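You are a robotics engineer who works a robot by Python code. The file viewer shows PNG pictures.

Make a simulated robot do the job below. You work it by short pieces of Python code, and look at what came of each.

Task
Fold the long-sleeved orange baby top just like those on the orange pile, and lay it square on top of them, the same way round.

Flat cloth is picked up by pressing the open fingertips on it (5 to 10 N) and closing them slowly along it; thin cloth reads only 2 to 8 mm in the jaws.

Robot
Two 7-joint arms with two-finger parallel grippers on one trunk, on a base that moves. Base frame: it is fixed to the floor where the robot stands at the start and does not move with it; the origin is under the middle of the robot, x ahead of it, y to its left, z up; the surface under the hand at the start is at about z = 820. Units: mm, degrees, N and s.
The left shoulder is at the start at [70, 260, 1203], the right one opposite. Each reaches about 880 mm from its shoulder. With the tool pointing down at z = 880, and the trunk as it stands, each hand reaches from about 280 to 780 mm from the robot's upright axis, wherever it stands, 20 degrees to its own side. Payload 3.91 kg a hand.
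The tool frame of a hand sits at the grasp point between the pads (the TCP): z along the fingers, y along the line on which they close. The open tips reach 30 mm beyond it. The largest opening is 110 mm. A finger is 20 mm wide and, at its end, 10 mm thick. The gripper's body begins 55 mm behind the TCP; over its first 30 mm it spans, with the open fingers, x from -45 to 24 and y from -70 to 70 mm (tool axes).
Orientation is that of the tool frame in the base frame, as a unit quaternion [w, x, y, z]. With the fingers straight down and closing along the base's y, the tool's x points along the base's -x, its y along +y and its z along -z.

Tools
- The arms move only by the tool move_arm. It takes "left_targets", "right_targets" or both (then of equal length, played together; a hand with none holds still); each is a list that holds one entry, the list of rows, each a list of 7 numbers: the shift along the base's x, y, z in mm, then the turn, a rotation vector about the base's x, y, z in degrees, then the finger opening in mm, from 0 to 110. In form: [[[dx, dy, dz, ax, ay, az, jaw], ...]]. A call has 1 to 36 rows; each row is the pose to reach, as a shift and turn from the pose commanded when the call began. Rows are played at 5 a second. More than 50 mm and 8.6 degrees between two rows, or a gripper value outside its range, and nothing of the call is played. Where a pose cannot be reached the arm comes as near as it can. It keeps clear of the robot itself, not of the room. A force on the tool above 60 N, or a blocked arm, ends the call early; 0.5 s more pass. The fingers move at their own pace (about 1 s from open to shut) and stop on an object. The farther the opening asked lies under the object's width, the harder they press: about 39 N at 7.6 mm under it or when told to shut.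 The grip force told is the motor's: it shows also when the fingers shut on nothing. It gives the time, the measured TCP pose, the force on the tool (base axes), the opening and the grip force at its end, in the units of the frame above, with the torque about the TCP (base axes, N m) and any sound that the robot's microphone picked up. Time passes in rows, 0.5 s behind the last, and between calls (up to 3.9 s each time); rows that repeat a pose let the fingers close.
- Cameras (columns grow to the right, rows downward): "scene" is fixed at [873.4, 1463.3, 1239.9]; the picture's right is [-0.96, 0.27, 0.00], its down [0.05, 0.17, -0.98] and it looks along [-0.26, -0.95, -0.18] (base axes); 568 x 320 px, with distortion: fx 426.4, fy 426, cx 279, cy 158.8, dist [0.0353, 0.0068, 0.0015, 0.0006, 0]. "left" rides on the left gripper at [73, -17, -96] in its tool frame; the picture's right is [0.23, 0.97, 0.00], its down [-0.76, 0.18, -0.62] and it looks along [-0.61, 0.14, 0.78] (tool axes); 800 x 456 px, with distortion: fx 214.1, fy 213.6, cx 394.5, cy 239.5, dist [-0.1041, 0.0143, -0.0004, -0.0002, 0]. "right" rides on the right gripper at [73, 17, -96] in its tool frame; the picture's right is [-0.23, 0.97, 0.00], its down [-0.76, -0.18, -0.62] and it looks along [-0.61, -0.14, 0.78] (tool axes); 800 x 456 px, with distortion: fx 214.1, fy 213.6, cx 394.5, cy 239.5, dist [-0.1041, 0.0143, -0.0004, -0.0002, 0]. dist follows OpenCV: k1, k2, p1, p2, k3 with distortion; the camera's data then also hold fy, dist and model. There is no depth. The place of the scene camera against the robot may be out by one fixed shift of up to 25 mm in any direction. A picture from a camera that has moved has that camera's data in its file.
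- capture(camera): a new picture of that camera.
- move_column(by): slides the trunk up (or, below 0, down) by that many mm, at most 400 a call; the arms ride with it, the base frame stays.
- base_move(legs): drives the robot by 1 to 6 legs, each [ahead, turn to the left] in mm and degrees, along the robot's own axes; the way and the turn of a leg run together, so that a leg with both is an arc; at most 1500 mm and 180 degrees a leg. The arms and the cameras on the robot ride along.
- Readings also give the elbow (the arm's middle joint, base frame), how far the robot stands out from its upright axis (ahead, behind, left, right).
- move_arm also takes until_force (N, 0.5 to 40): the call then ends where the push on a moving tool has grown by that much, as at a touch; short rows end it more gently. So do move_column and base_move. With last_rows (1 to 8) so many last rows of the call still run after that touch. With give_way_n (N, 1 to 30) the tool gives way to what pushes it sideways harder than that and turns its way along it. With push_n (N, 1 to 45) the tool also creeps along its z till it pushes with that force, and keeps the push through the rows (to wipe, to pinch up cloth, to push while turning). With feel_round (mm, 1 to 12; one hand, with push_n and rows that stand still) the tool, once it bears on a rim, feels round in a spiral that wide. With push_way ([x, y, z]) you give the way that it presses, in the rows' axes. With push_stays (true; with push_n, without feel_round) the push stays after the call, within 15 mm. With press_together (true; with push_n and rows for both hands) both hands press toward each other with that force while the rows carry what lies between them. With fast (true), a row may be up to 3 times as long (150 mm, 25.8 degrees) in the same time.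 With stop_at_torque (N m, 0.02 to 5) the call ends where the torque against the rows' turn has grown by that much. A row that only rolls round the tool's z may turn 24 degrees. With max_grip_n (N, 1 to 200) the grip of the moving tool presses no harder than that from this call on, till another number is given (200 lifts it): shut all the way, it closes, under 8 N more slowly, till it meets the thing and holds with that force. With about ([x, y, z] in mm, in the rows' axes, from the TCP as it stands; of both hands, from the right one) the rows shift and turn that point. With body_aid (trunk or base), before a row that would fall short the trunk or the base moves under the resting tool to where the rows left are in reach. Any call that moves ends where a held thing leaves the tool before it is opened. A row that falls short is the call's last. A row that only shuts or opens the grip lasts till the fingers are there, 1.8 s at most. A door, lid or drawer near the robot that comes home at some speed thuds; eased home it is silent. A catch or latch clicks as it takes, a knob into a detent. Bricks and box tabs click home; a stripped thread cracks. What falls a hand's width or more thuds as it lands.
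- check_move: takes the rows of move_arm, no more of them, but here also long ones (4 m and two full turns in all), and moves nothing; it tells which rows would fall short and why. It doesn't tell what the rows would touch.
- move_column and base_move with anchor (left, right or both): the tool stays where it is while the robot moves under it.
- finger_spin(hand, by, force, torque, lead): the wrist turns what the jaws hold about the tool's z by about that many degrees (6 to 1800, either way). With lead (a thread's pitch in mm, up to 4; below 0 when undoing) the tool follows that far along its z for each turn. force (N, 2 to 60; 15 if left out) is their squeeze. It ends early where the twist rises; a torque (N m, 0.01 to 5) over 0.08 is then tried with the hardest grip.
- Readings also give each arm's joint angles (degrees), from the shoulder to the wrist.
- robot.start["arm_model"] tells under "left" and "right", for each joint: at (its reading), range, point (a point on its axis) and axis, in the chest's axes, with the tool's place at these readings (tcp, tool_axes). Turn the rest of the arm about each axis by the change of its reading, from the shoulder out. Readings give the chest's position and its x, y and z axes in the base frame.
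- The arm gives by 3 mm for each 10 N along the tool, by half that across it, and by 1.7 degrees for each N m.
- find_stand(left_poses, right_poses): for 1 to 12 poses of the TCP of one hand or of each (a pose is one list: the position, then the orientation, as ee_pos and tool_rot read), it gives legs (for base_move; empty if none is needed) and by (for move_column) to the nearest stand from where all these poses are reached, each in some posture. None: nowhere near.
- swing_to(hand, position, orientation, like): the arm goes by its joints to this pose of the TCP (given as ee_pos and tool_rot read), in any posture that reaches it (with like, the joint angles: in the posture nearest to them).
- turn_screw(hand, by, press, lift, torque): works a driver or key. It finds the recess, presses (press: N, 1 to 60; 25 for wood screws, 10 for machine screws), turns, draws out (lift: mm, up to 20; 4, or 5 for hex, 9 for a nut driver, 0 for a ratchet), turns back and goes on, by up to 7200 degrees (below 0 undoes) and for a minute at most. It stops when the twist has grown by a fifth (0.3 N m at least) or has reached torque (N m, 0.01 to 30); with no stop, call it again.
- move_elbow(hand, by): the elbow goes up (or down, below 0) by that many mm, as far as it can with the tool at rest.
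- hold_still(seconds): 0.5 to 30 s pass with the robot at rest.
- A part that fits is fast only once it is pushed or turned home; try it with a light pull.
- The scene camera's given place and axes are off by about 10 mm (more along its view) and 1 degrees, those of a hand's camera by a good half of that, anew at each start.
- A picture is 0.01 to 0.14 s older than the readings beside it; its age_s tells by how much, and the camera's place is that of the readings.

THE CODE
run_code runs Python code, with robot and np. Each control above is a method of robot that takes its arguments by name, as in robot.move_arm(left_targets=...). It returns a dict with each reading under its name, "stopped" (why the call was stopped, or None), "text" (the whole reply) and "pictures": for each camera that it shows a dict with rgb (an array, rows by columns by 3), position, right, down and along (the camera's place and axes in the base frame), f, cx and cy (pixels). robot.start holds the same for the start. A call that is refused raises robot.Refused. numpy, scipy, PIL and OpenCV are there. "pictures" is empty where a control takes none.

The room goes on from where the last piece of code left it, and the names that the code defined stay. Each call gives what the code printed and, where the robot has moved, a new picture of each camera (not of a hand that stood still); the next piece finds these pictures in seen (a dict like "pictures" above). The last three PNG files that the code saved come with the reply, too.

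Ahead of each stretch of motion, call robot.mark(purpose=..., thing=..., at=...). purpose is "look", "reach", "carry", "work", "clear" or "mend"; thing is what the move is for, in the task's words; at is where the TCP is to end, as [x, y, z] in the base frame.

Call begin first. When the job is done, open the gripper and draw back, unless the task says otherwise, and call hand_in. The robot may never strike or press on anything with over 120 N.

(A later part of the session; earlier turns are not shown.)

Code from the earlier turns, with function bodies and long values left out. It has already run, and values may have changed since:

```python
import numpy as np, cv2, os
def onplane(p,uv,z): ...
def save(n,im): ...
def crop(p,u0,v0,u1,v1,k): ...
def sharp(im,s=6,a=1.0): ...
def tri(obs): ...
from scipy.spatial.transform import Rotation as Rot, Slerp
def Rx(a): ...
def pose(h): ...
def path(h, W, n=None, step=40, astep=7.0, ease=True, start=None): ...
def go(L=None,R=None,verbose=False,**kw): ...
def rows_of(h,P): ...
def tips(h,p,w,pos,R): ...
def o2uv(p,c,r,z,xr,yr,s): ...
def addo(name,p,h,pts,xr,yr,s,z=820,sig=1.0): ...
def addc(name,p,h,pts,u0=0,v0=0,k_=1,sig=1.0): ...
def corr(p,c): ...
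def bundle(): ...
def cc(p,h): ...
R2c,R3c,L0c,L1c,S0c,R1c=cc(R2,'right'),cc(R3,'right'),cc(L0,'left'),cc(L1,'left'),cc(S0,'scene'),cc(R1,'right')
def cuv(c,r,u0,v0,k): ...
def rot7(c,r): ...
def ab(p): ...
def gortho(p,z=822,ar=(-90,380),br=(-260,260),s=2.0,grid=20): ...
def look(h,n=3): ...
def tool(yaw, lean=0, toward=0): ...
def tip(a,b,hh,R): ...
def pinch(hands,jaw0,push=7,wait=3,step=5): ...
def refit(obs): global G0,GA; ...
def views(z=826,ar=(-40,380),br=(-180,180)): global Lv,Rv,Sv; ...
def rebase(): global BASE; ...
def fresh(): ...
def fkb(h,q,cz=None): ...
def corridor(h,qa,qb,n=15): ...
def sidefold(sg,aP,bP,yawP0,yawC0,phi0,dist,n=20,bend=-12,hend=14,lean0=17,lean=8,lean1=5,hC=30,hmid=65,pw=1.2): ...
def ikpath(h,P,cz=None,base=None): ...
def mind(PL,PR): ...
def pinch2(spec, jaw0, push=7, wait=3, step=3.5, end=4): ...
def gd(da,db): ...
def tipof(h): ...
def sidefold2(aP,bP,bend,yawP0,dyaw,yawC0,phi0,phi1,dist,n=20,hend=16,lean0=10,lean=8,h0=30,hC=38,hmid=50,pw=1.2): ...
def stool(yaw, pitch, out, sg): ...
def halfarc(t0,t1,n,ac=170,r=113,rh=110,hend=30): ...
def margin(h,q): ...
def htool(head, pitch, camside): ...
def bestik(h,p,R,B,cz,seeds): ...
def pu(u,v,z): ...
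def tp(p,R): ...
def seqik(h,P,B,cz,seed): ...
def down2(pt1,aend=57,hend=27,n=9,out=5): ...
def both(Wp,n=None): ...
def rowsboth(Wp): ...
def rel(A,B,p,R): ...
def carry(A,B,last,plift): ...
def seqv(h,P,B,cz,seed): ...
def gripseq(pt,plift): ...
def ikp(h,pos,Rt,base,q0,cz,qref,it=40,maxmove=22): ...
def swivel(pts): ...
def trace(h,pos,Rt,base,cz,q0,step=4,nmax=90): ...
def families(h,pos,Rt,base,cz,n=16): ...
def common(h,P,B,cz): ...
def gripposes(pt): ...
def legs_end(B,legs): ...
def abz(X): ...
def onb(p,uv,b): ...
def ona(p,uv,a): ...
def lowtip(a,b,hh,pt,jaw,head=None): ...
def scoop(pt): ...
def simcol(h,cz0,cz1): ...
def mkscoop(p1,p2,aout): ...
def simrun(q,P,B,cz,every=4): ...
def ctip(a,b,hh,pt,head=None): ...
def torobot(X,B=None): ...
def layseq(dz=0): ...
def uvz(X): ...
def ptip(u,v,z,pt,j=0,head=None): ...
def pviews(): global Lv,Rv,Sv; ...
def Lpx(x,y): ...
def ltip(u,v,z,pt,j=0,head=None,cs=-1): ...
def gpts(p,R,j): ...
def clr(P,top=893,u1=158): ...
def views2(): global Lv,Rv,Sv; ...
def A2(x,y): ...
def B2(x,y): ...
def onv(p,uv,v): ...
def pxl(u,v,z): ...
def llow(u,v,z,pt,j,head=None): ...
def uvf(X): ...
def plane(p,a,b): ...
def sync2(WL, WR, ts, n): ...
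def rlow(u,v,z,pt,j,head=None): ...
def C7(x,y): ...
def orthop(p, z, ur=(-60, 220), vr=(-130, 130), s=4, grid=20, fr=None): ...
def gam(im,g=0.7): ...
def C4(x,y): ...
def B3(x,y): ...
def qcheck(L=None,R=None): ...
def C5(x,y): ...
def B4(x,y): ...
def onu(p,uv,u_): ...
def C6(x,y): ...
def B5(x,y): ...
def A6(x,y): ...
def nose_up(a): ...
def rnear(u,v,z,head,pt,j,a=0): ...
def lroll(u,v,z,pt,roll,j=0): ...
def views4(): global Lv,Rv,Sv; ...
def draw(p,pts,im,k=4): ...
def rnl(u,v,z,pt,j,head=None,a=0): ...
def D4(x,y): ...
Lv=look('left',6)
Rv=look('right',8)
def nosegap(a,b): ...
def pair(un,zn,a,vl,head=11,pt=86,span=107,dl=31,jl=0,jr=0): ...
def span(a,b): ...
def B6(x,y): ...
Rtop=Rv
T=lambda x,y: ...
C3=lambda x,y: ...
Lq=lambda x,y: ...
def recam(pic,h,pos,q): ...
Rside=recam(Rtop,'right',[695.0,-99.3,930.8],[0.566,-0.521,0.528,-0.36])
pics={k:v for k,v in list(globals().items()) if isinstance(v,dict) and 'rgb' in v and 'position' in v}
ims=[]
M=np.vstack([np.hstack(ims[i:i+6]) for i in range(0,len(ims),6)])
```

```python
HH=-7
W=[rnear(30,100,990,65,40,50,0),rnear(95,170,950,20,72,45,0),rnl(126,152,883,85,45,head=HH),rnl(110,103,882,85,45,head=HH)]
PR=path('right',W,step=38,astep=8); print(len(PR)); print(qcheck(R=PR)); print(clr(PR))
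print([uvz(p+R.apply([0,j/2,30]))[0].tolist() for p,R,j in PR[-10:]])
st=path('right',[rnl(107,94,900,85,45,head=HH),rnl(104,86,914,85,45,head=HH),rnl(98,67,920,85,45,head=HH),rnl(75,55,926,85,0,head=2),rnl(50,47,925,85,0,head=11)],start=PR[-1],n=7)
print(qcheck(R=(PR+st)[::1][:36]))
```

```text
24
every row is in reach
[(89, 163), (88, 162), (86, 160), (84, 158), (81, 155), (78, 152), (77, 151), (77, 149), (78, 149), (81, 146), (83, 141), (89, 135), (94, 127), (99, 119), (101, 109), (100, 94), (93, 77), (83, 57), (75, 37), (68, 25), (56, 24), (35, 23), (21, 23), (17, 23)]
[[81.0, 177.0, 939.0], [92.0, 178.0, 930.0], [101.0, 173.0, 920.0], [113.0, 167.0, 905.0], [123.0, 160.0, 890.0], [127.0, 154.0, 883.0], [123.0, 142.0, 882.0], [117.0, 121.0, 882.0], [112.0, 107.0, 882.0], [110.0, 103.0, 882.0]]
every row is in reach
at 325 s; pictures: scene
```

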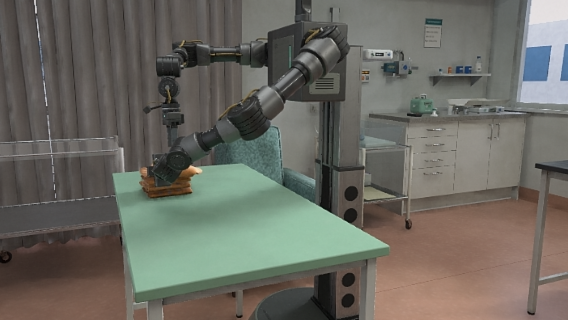

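```python
robot.mark(purpose="reach",thing="near shoulder of the orange baby top",at=[float(x) for x in PR[-1][0]])
r=go(R=PR)
views4()
```

```text
stopped: None t 330.6
  left [888.3, -52.2, 922.1] [0.06, -0.074, 0.781, -0.618] F [1.2, -0.1, -0.8] w 9.0 gf 14.6 q [53.1, 17.4, -81.9, 51.8, -21.0, 41.5, 129.2]
  right [722.5, -133.7, 907.0] [0.449, -0.488, 0.553, -0.505] F [-0.2, 0.0, -0.8] w 46.1 gf 0.1 q [-7.3, -7.3, -54.4, 87.0, 66.8, 4.9, -92.7]
at 331 s; pictures: scene, right, a.png, b.png, c.png
```

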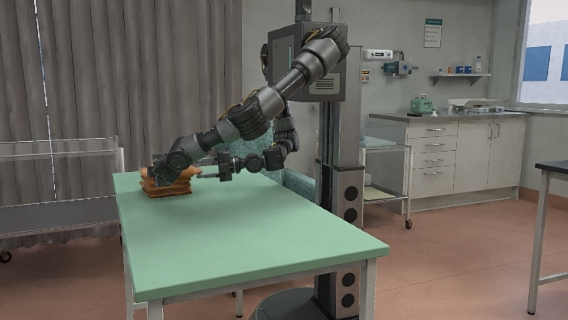

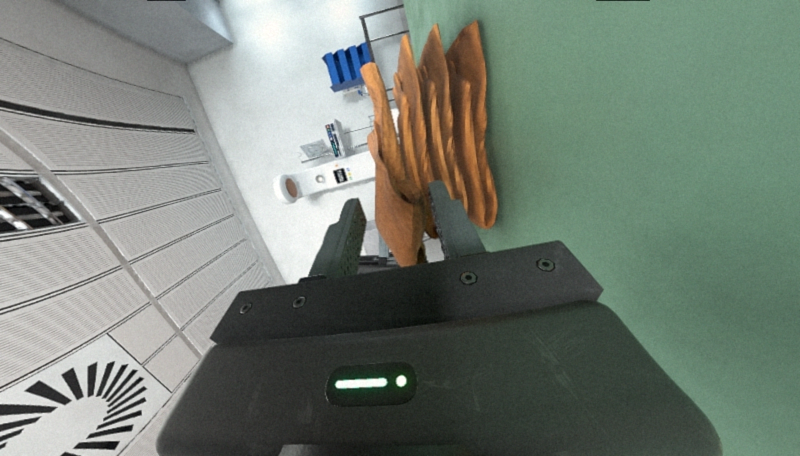

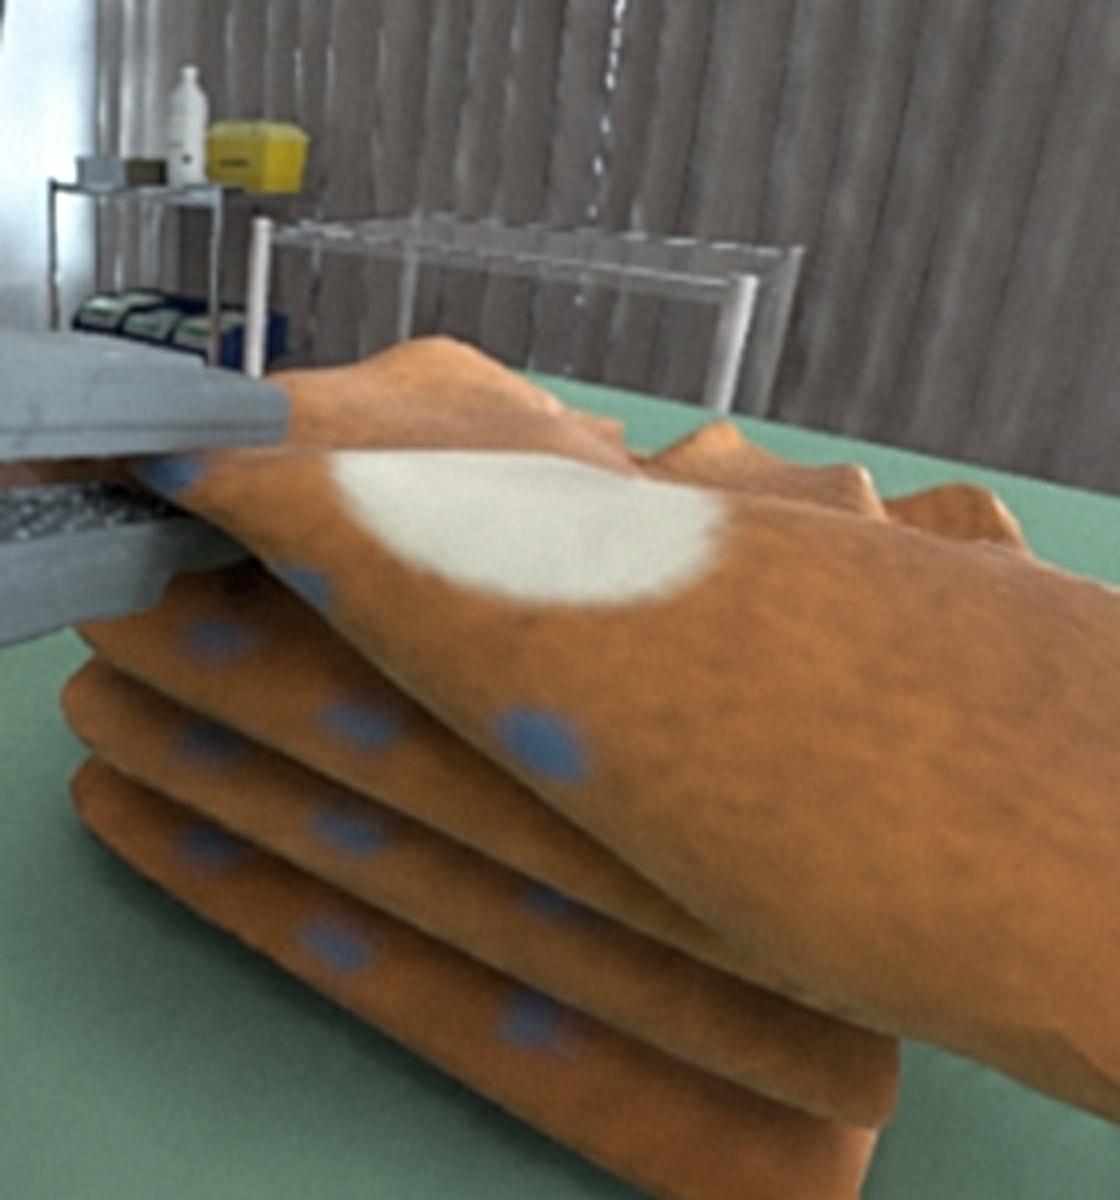

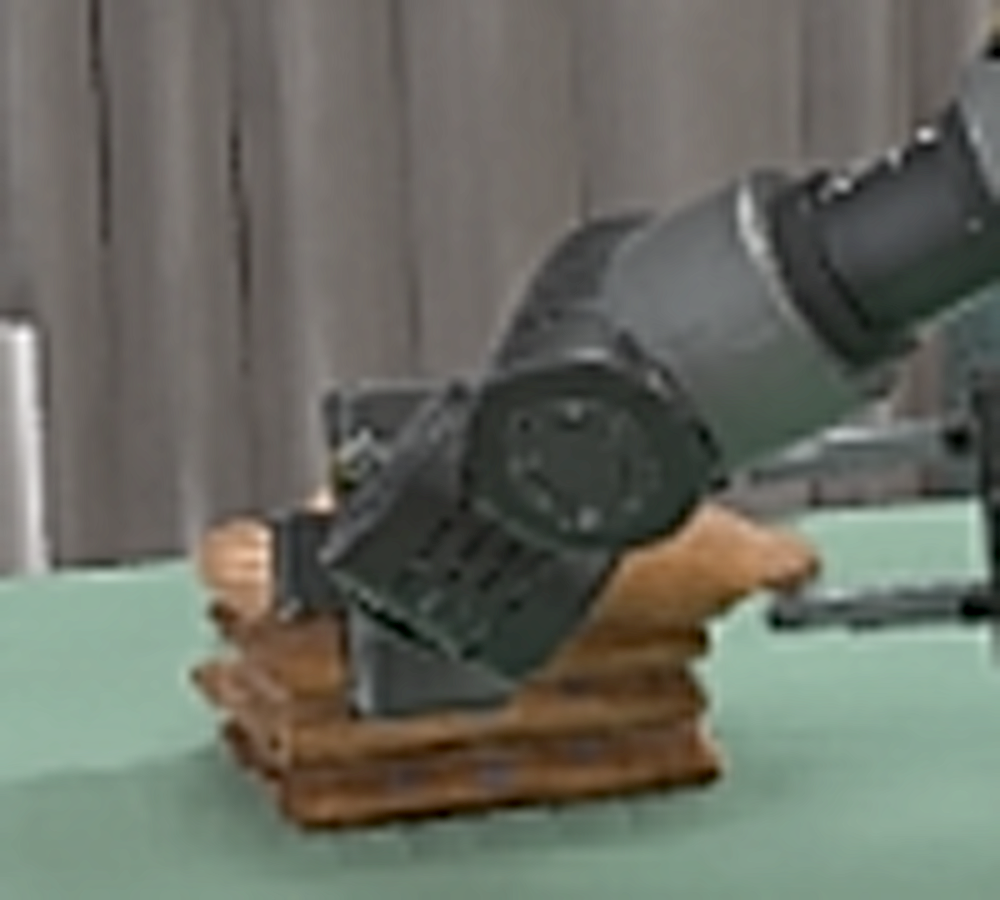

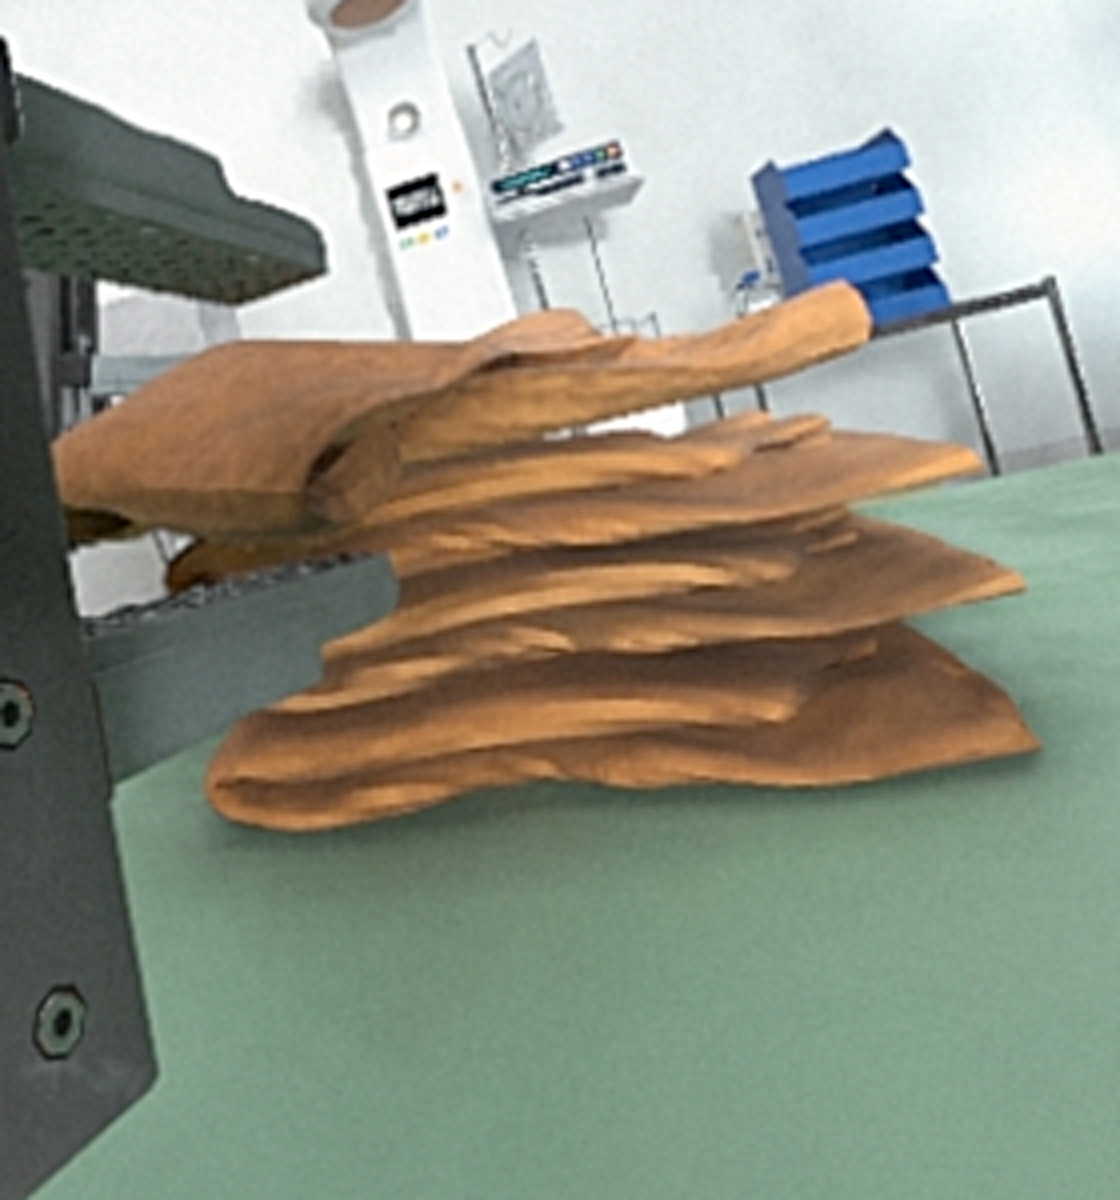

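```python
Rs2=Rv
for q in ((850,283),(868,335),(740,325),(640,345),(640,410),(500,368),(450,385),(450,450),(400,410),(978,465),(640,440)):
    print(q,onv(Rv,A2(*q),82))
print('hem corner',uvz(tri([(Rtop,C3(770,555)),(Rv,A2(860,300))])[0]))
print(uvz(tri([(Rtop,T(560,828)),(Rv,A2(303,492))])[0]))
save('c.png',gam(cv2.rotate(sharp(crop(Rv,350,40,450,270,7),7,0.6),cv2.ROTATE_90_CLOCKWISE),0.75))
```

```text
(850, 283) [17.0, 82.0, 905.0]
(868, 335) [16.0, 82.0, 896.0]
(740, 325) [35.0, 82.0, 903.0]
(640, 345) [52.0, 82.0, 904.0]
(640, 410) [55.0, 82.0, 893.0]
(500, 368) [76.0, 82.0, 906.0]
(450, 385) [85.0, 82.0, 905.0]
(450, 450) [88.0, 82.0, 894.0]
(400, 410) [95.0, 82.0, 903.0]
(978, 465) [5.0, 82.0, 871.0]
(640, 440) [56.0, 82.0, 888.0]
hem corner [[ 10.  66. 902.]]
[[107. 128. 894.]]
at 331 s; pictures: c.png
```

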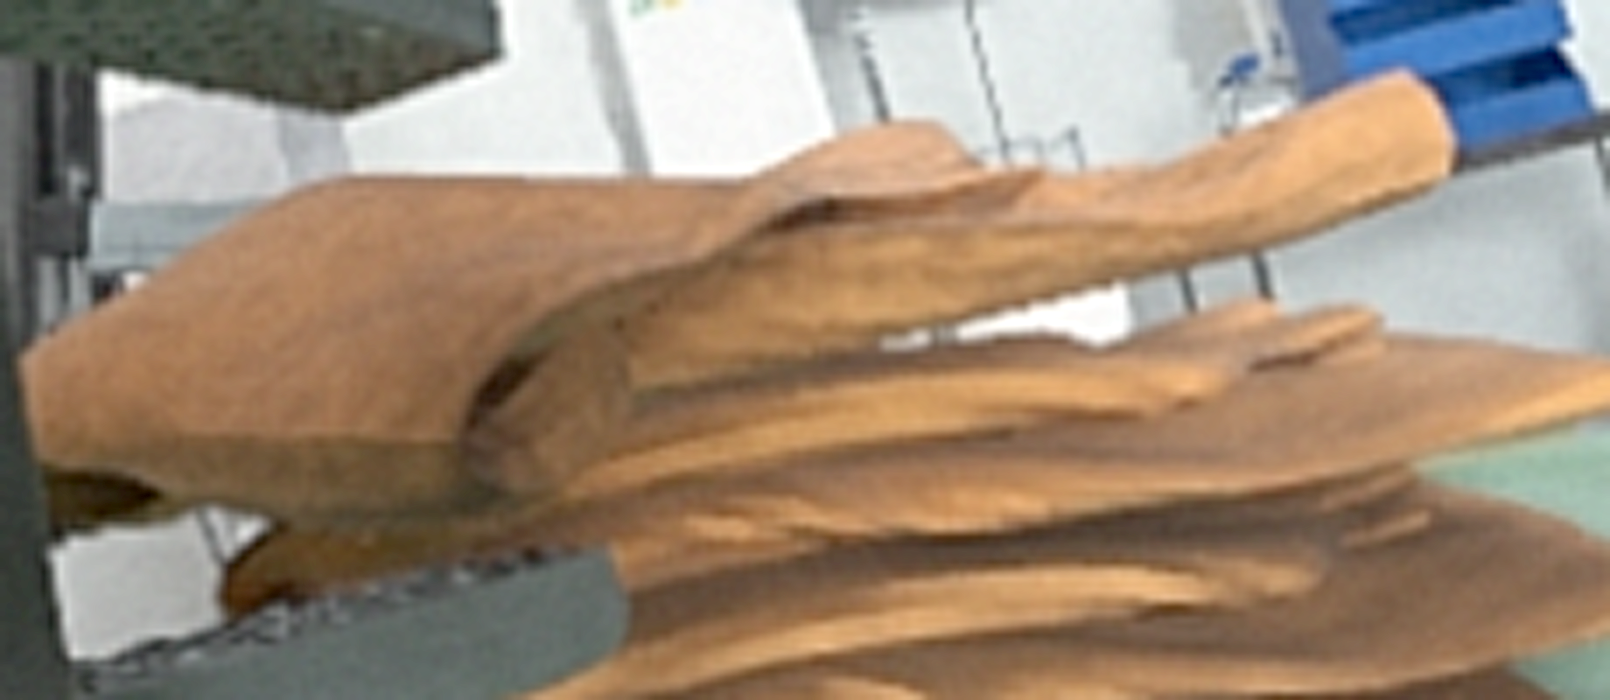

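```python
PR=path('right',[rnl(110,102,900,86,45,head=HH),rnl(108,97,917,86,45,head=HH),rnl(103,82,921,86,42,head=HH),rnl(97,64,921,86,40,head=HH)],n=11)
print(qcheck(R=PR)); print(clr(PR))
robot.mark(purpose="work",thing="near shoulder flap of the orange baby top",at=[float(x) for x in PR[-1][0]])
r=go(R=PR)
views4()
```

```text
every row is in reach
[(17, 25), (17, 30), (16, 37), (16, 46), (17, 54), (17, 57), (17, 59), (18, 59), (14, 59), (13, 58), (13, 58)]
stopped: None t 333.1
  left [888.4, -52.1, 922.0] [0.06, -0.074, 0.781, -0.618] F [1.0, -0.2, -1.0] w 9.0 gf 15.2 q [53.1, 17.4, -81.9, 51.7, -21.0, 41.5, 129.2]
  right [762.2, -139.1, 942.7] [0.451, -0.485, 0.548, -0.51] F [0.0, 0.0, -0.7] w 40.0 gf 0.1 q [-3.2, -6.7, -52.7, 92.0, 65.3, -0.3, -97.7]
at 333 s; pictures: scene, right, a.png, b.png, c.png
```

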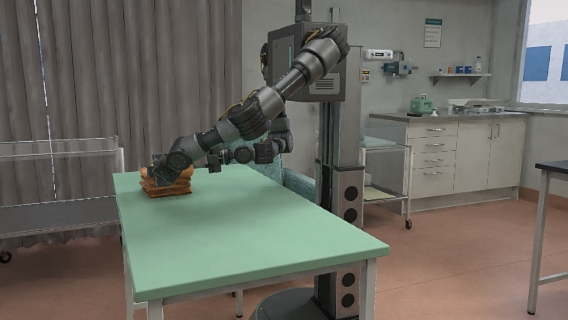

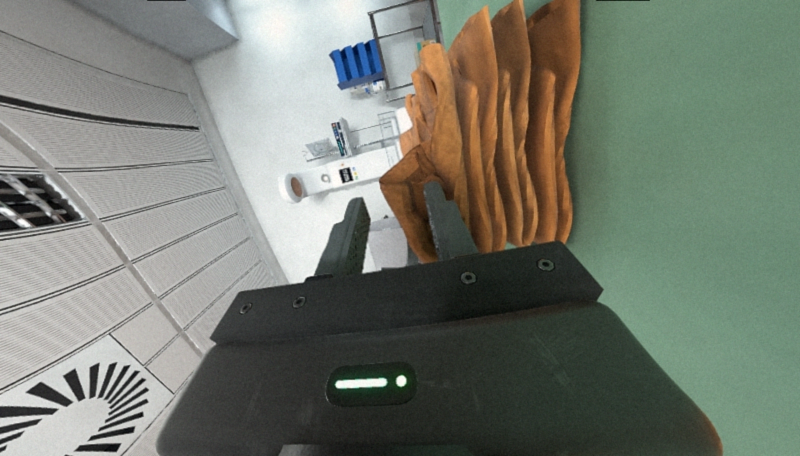

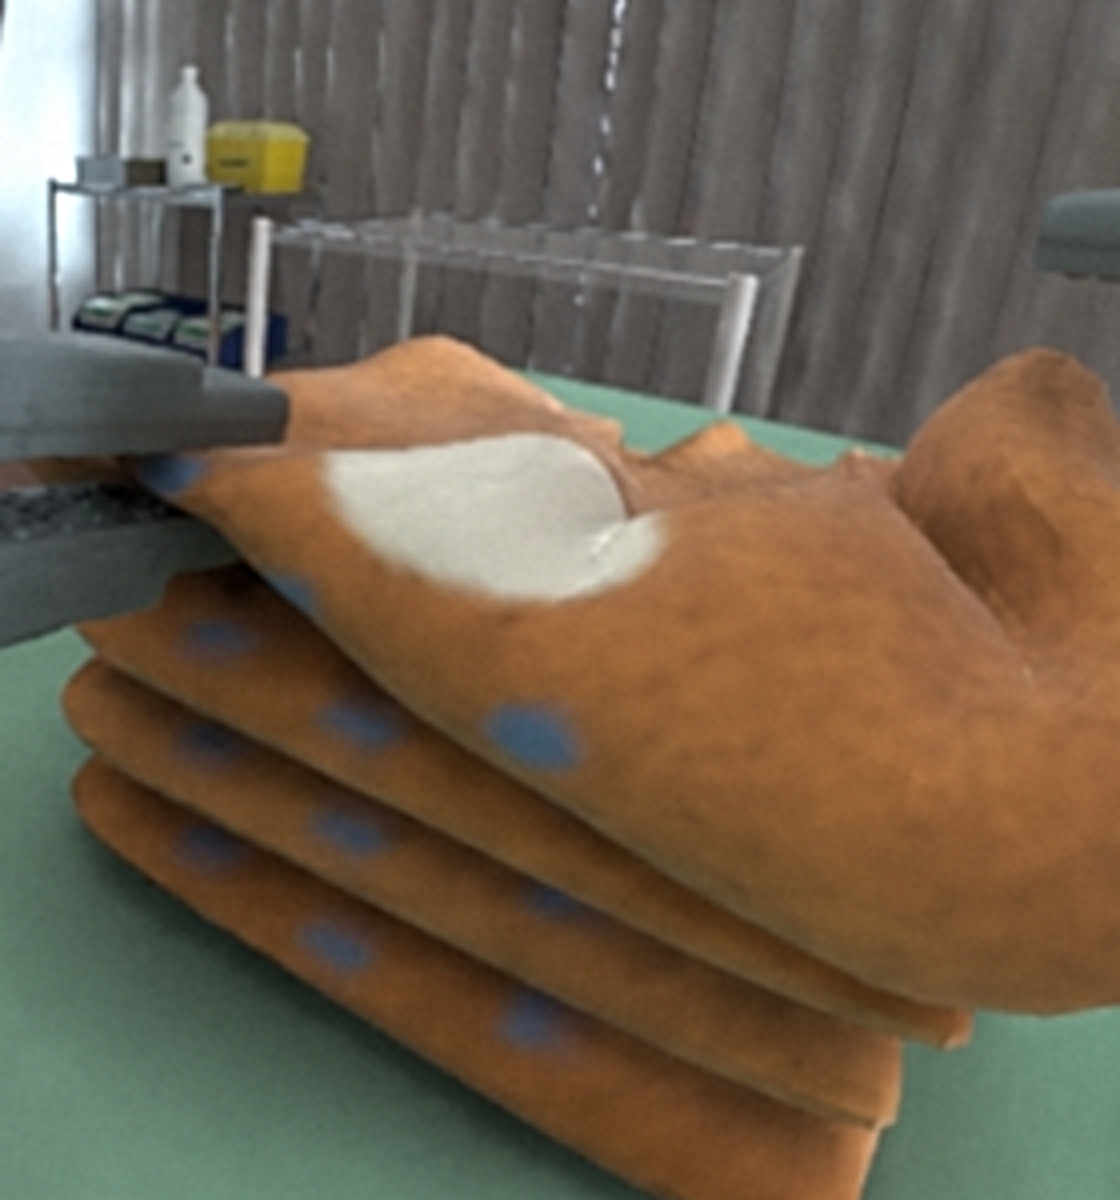

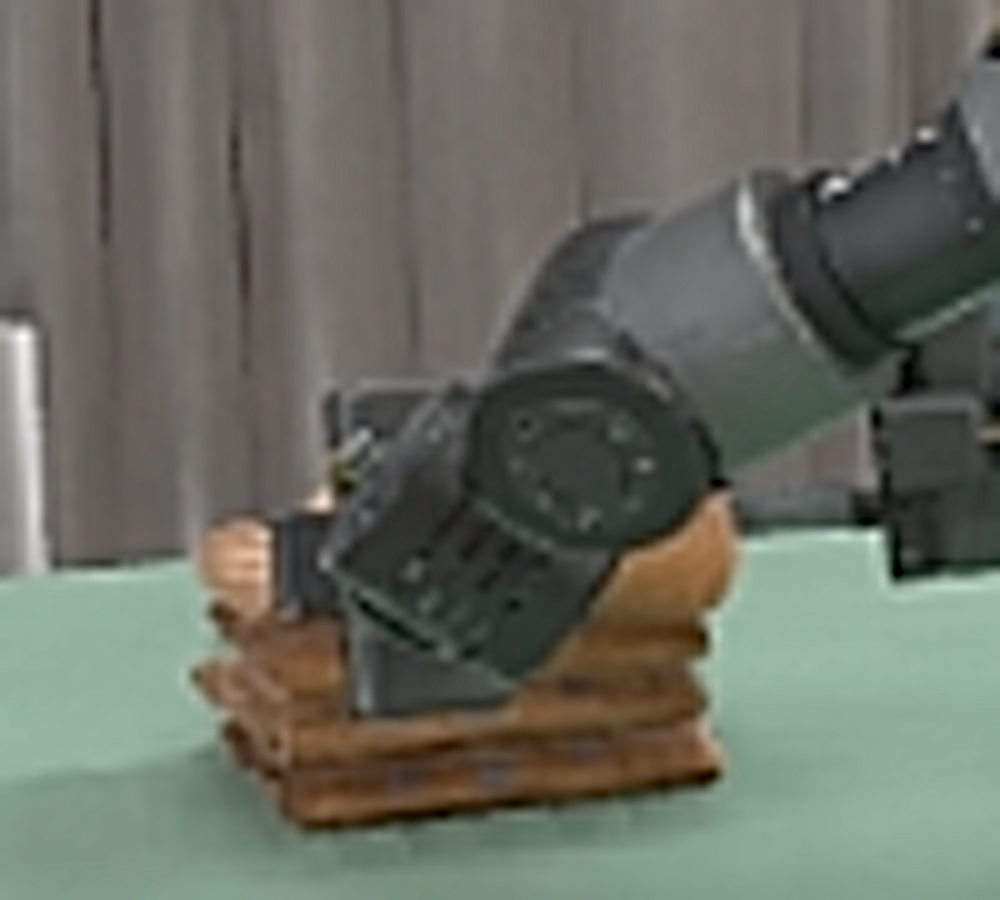

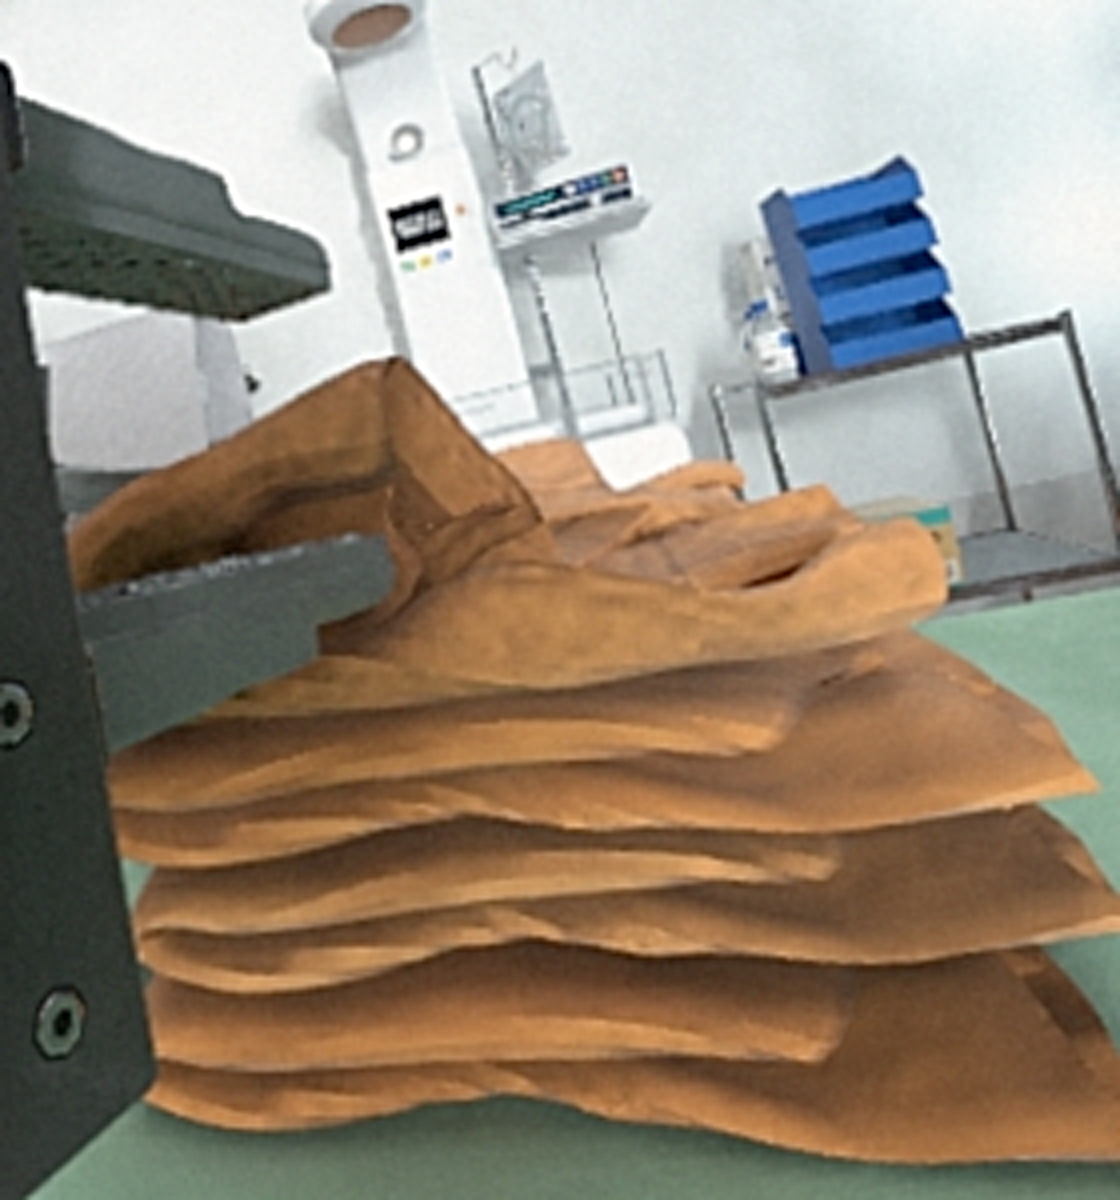

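```python
R_a,L_a=Rv,Lv
for n,a,b in (('apex',(392,360),(1040,350)),('collar tip?',(545,520),(895,480)),('collar tip??',(735,465),(855,452)),('far sh',(565,442),(440,338)),('x',(825,488),(855,452))):
    X,e=tri([(Rv,A2(*a)),(Lv,A2(*b))]); print(n,uvz(X),e)
save('c.png',gam(cv2.rotate(sharp(crop(Rv,360,60,480,270,7),7,0.6),cv2.ROTATE_90_CLOCKWISE),0.7))
save('a.png',gam(cv2.rotate(sharp(crop(Lv,330,0,560,200,6),7,0.6),cv2.ROTATE_90_CLOCKWISE),0.85))
```

```text
apex [[ 80.  66. 947.]] [array([ 0.1, -0. ]), array([-0.1, -0. ])]
collar tip? [[ 62.  53. 916.]] [array([-0.8, -0. ]), array([0.7, 0.1])]
collar tip?? [[ 30.  48. 915.]] [array([3.9, 0.1]), array([-2.9, -0.6])]
far sh [[ 46. -46. 924.]] [array([-0.3,  0. ]), array([0.3, 0.1])]
x [[ 18.  48. 910.]] [array([1.4, 0. ]), array([-0.9, -0.2])]
at 333 s; pictures: c.png, a.png
```

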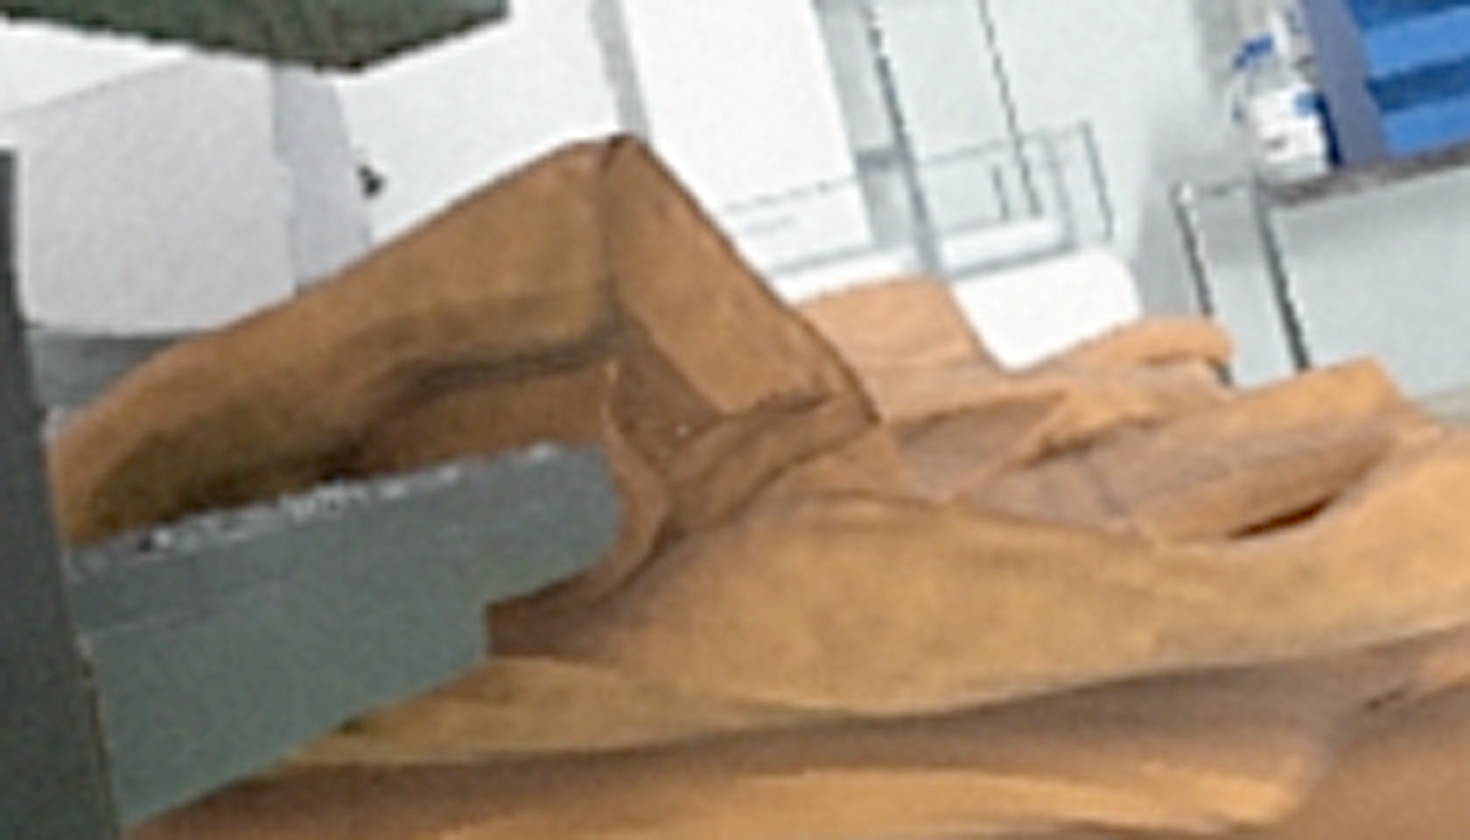

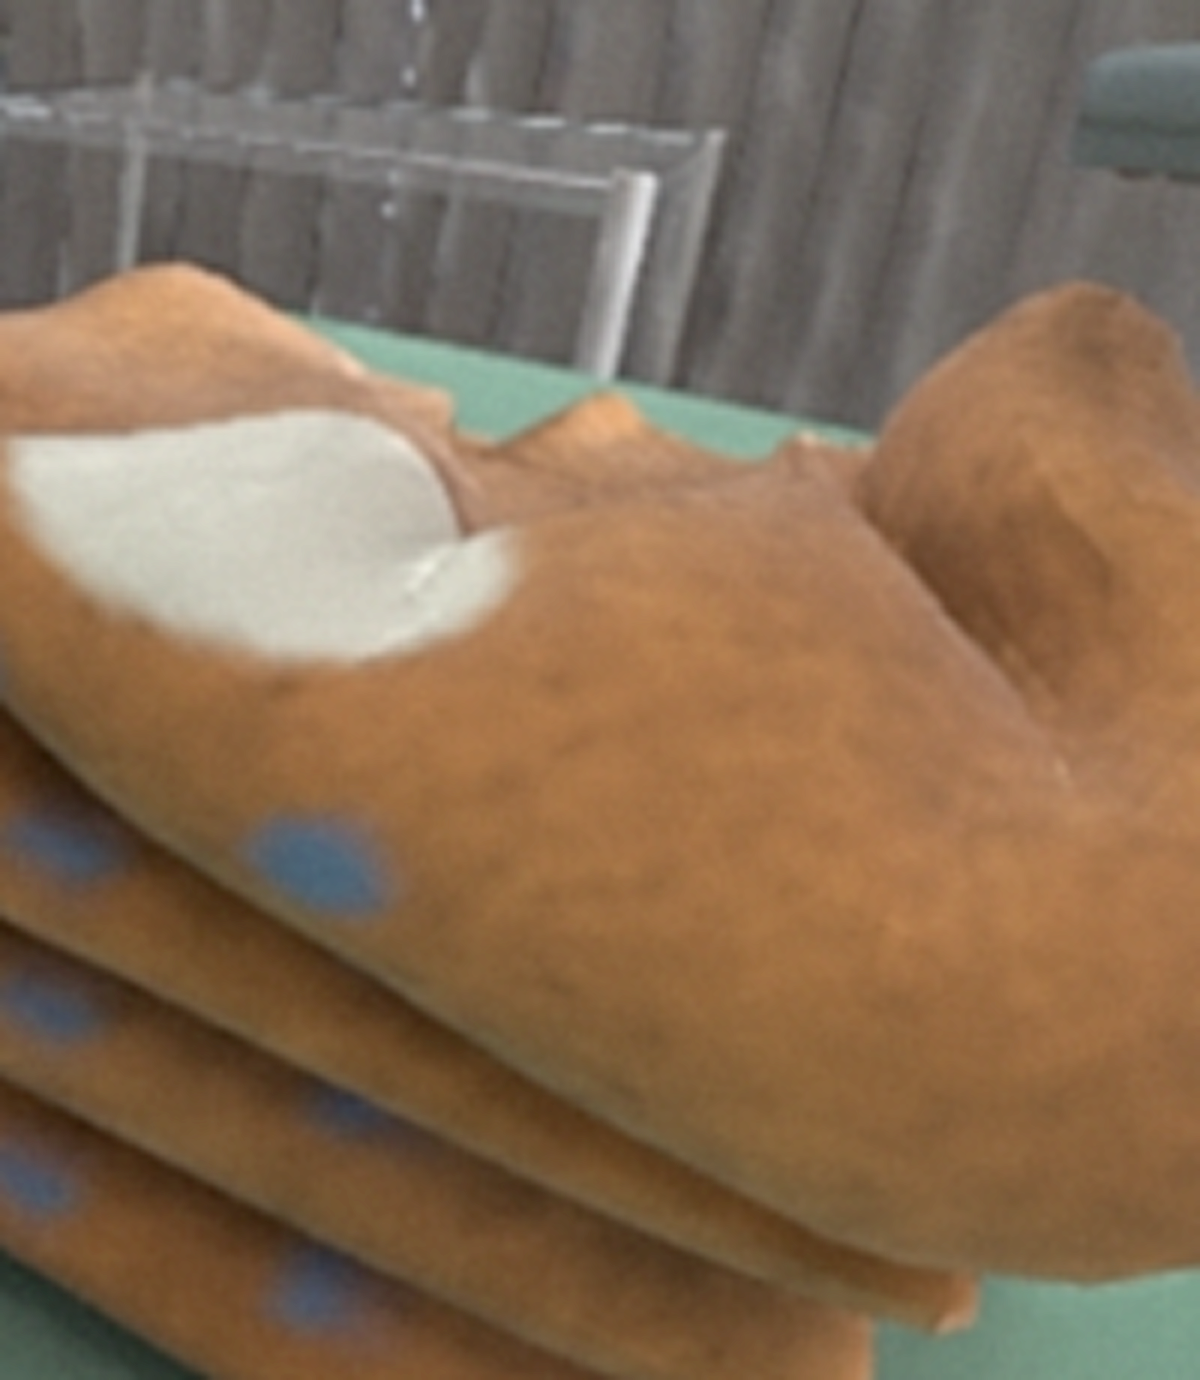

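```python
Lz=lambda x,y: (330+y/6-.5, 200-x/6-.5)
for z in (910,918): print([uvz(onplane(Lv,[Lz(*q)],z))[0].tolist() for q in ((860,500),(960,630),(1070,790))])
P1=path('right',[rnl(96,62,920,64,42,head=HH)],n=5)
P2=[rnl(96,62,920,66,34,head=HH),rnl(96,62,920,68,26,head=HH),rnl(96,62,920,70,18,head=HH),rnl(96,62,920,72,10,head=HH)]
last=rnl(96,62,920,72,7,head=HH); P2+=[(last[0],last[1],0)]*3
PR=P1+P2; t=qcheck(R=PR); print(t); print(clr(PR))
if 'short' not in t:
    robot.mark(purpose="reach",thing="near shoulder of the orange baby top",at=[float(x) for x in PR[-1][0]])
    r=go(R=PR,max_grip_n=12)
    views4()
```

```text
[[48.0, 55.0, 910.0], [89.0, 63.0, 910.0], [121.0, 69.0, 910.0]]
[[76.0, 52.0, 918.0], [111.0, 59.0, 918.0], [140.0, 64.0, 918.0]]
every row is in reach
[(13, 62), (15, 71), (17, 80), (18, 89), (18, 92), (18, 87), (18, 80), (18, 73), (17, 65), (21, 64), (21, 64), (21, 64)]
stopped: None t 336.4
  left [888.4, -52.0, 922.0] [0.06, -0.074, 0.781, -0.618] F [1.0, -0.1, -0.9] w 9.0 gf 14.9 q [53.1, 17.4, -81.9, 51.8, -21.0, 41.5, 129.2]
  right [765.6, -139.6, 932.8] [0.389, -0.536, 0.606, -0.442] F [0.1, -0.5, -0.9] w 13.0 gf 0.1 q [-0.7, -7.1, -53.9, 97.4, 70.7, -18.2, -104.4]
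at 336 s; pictures: scene, right, a.png, b.png, c.png
```

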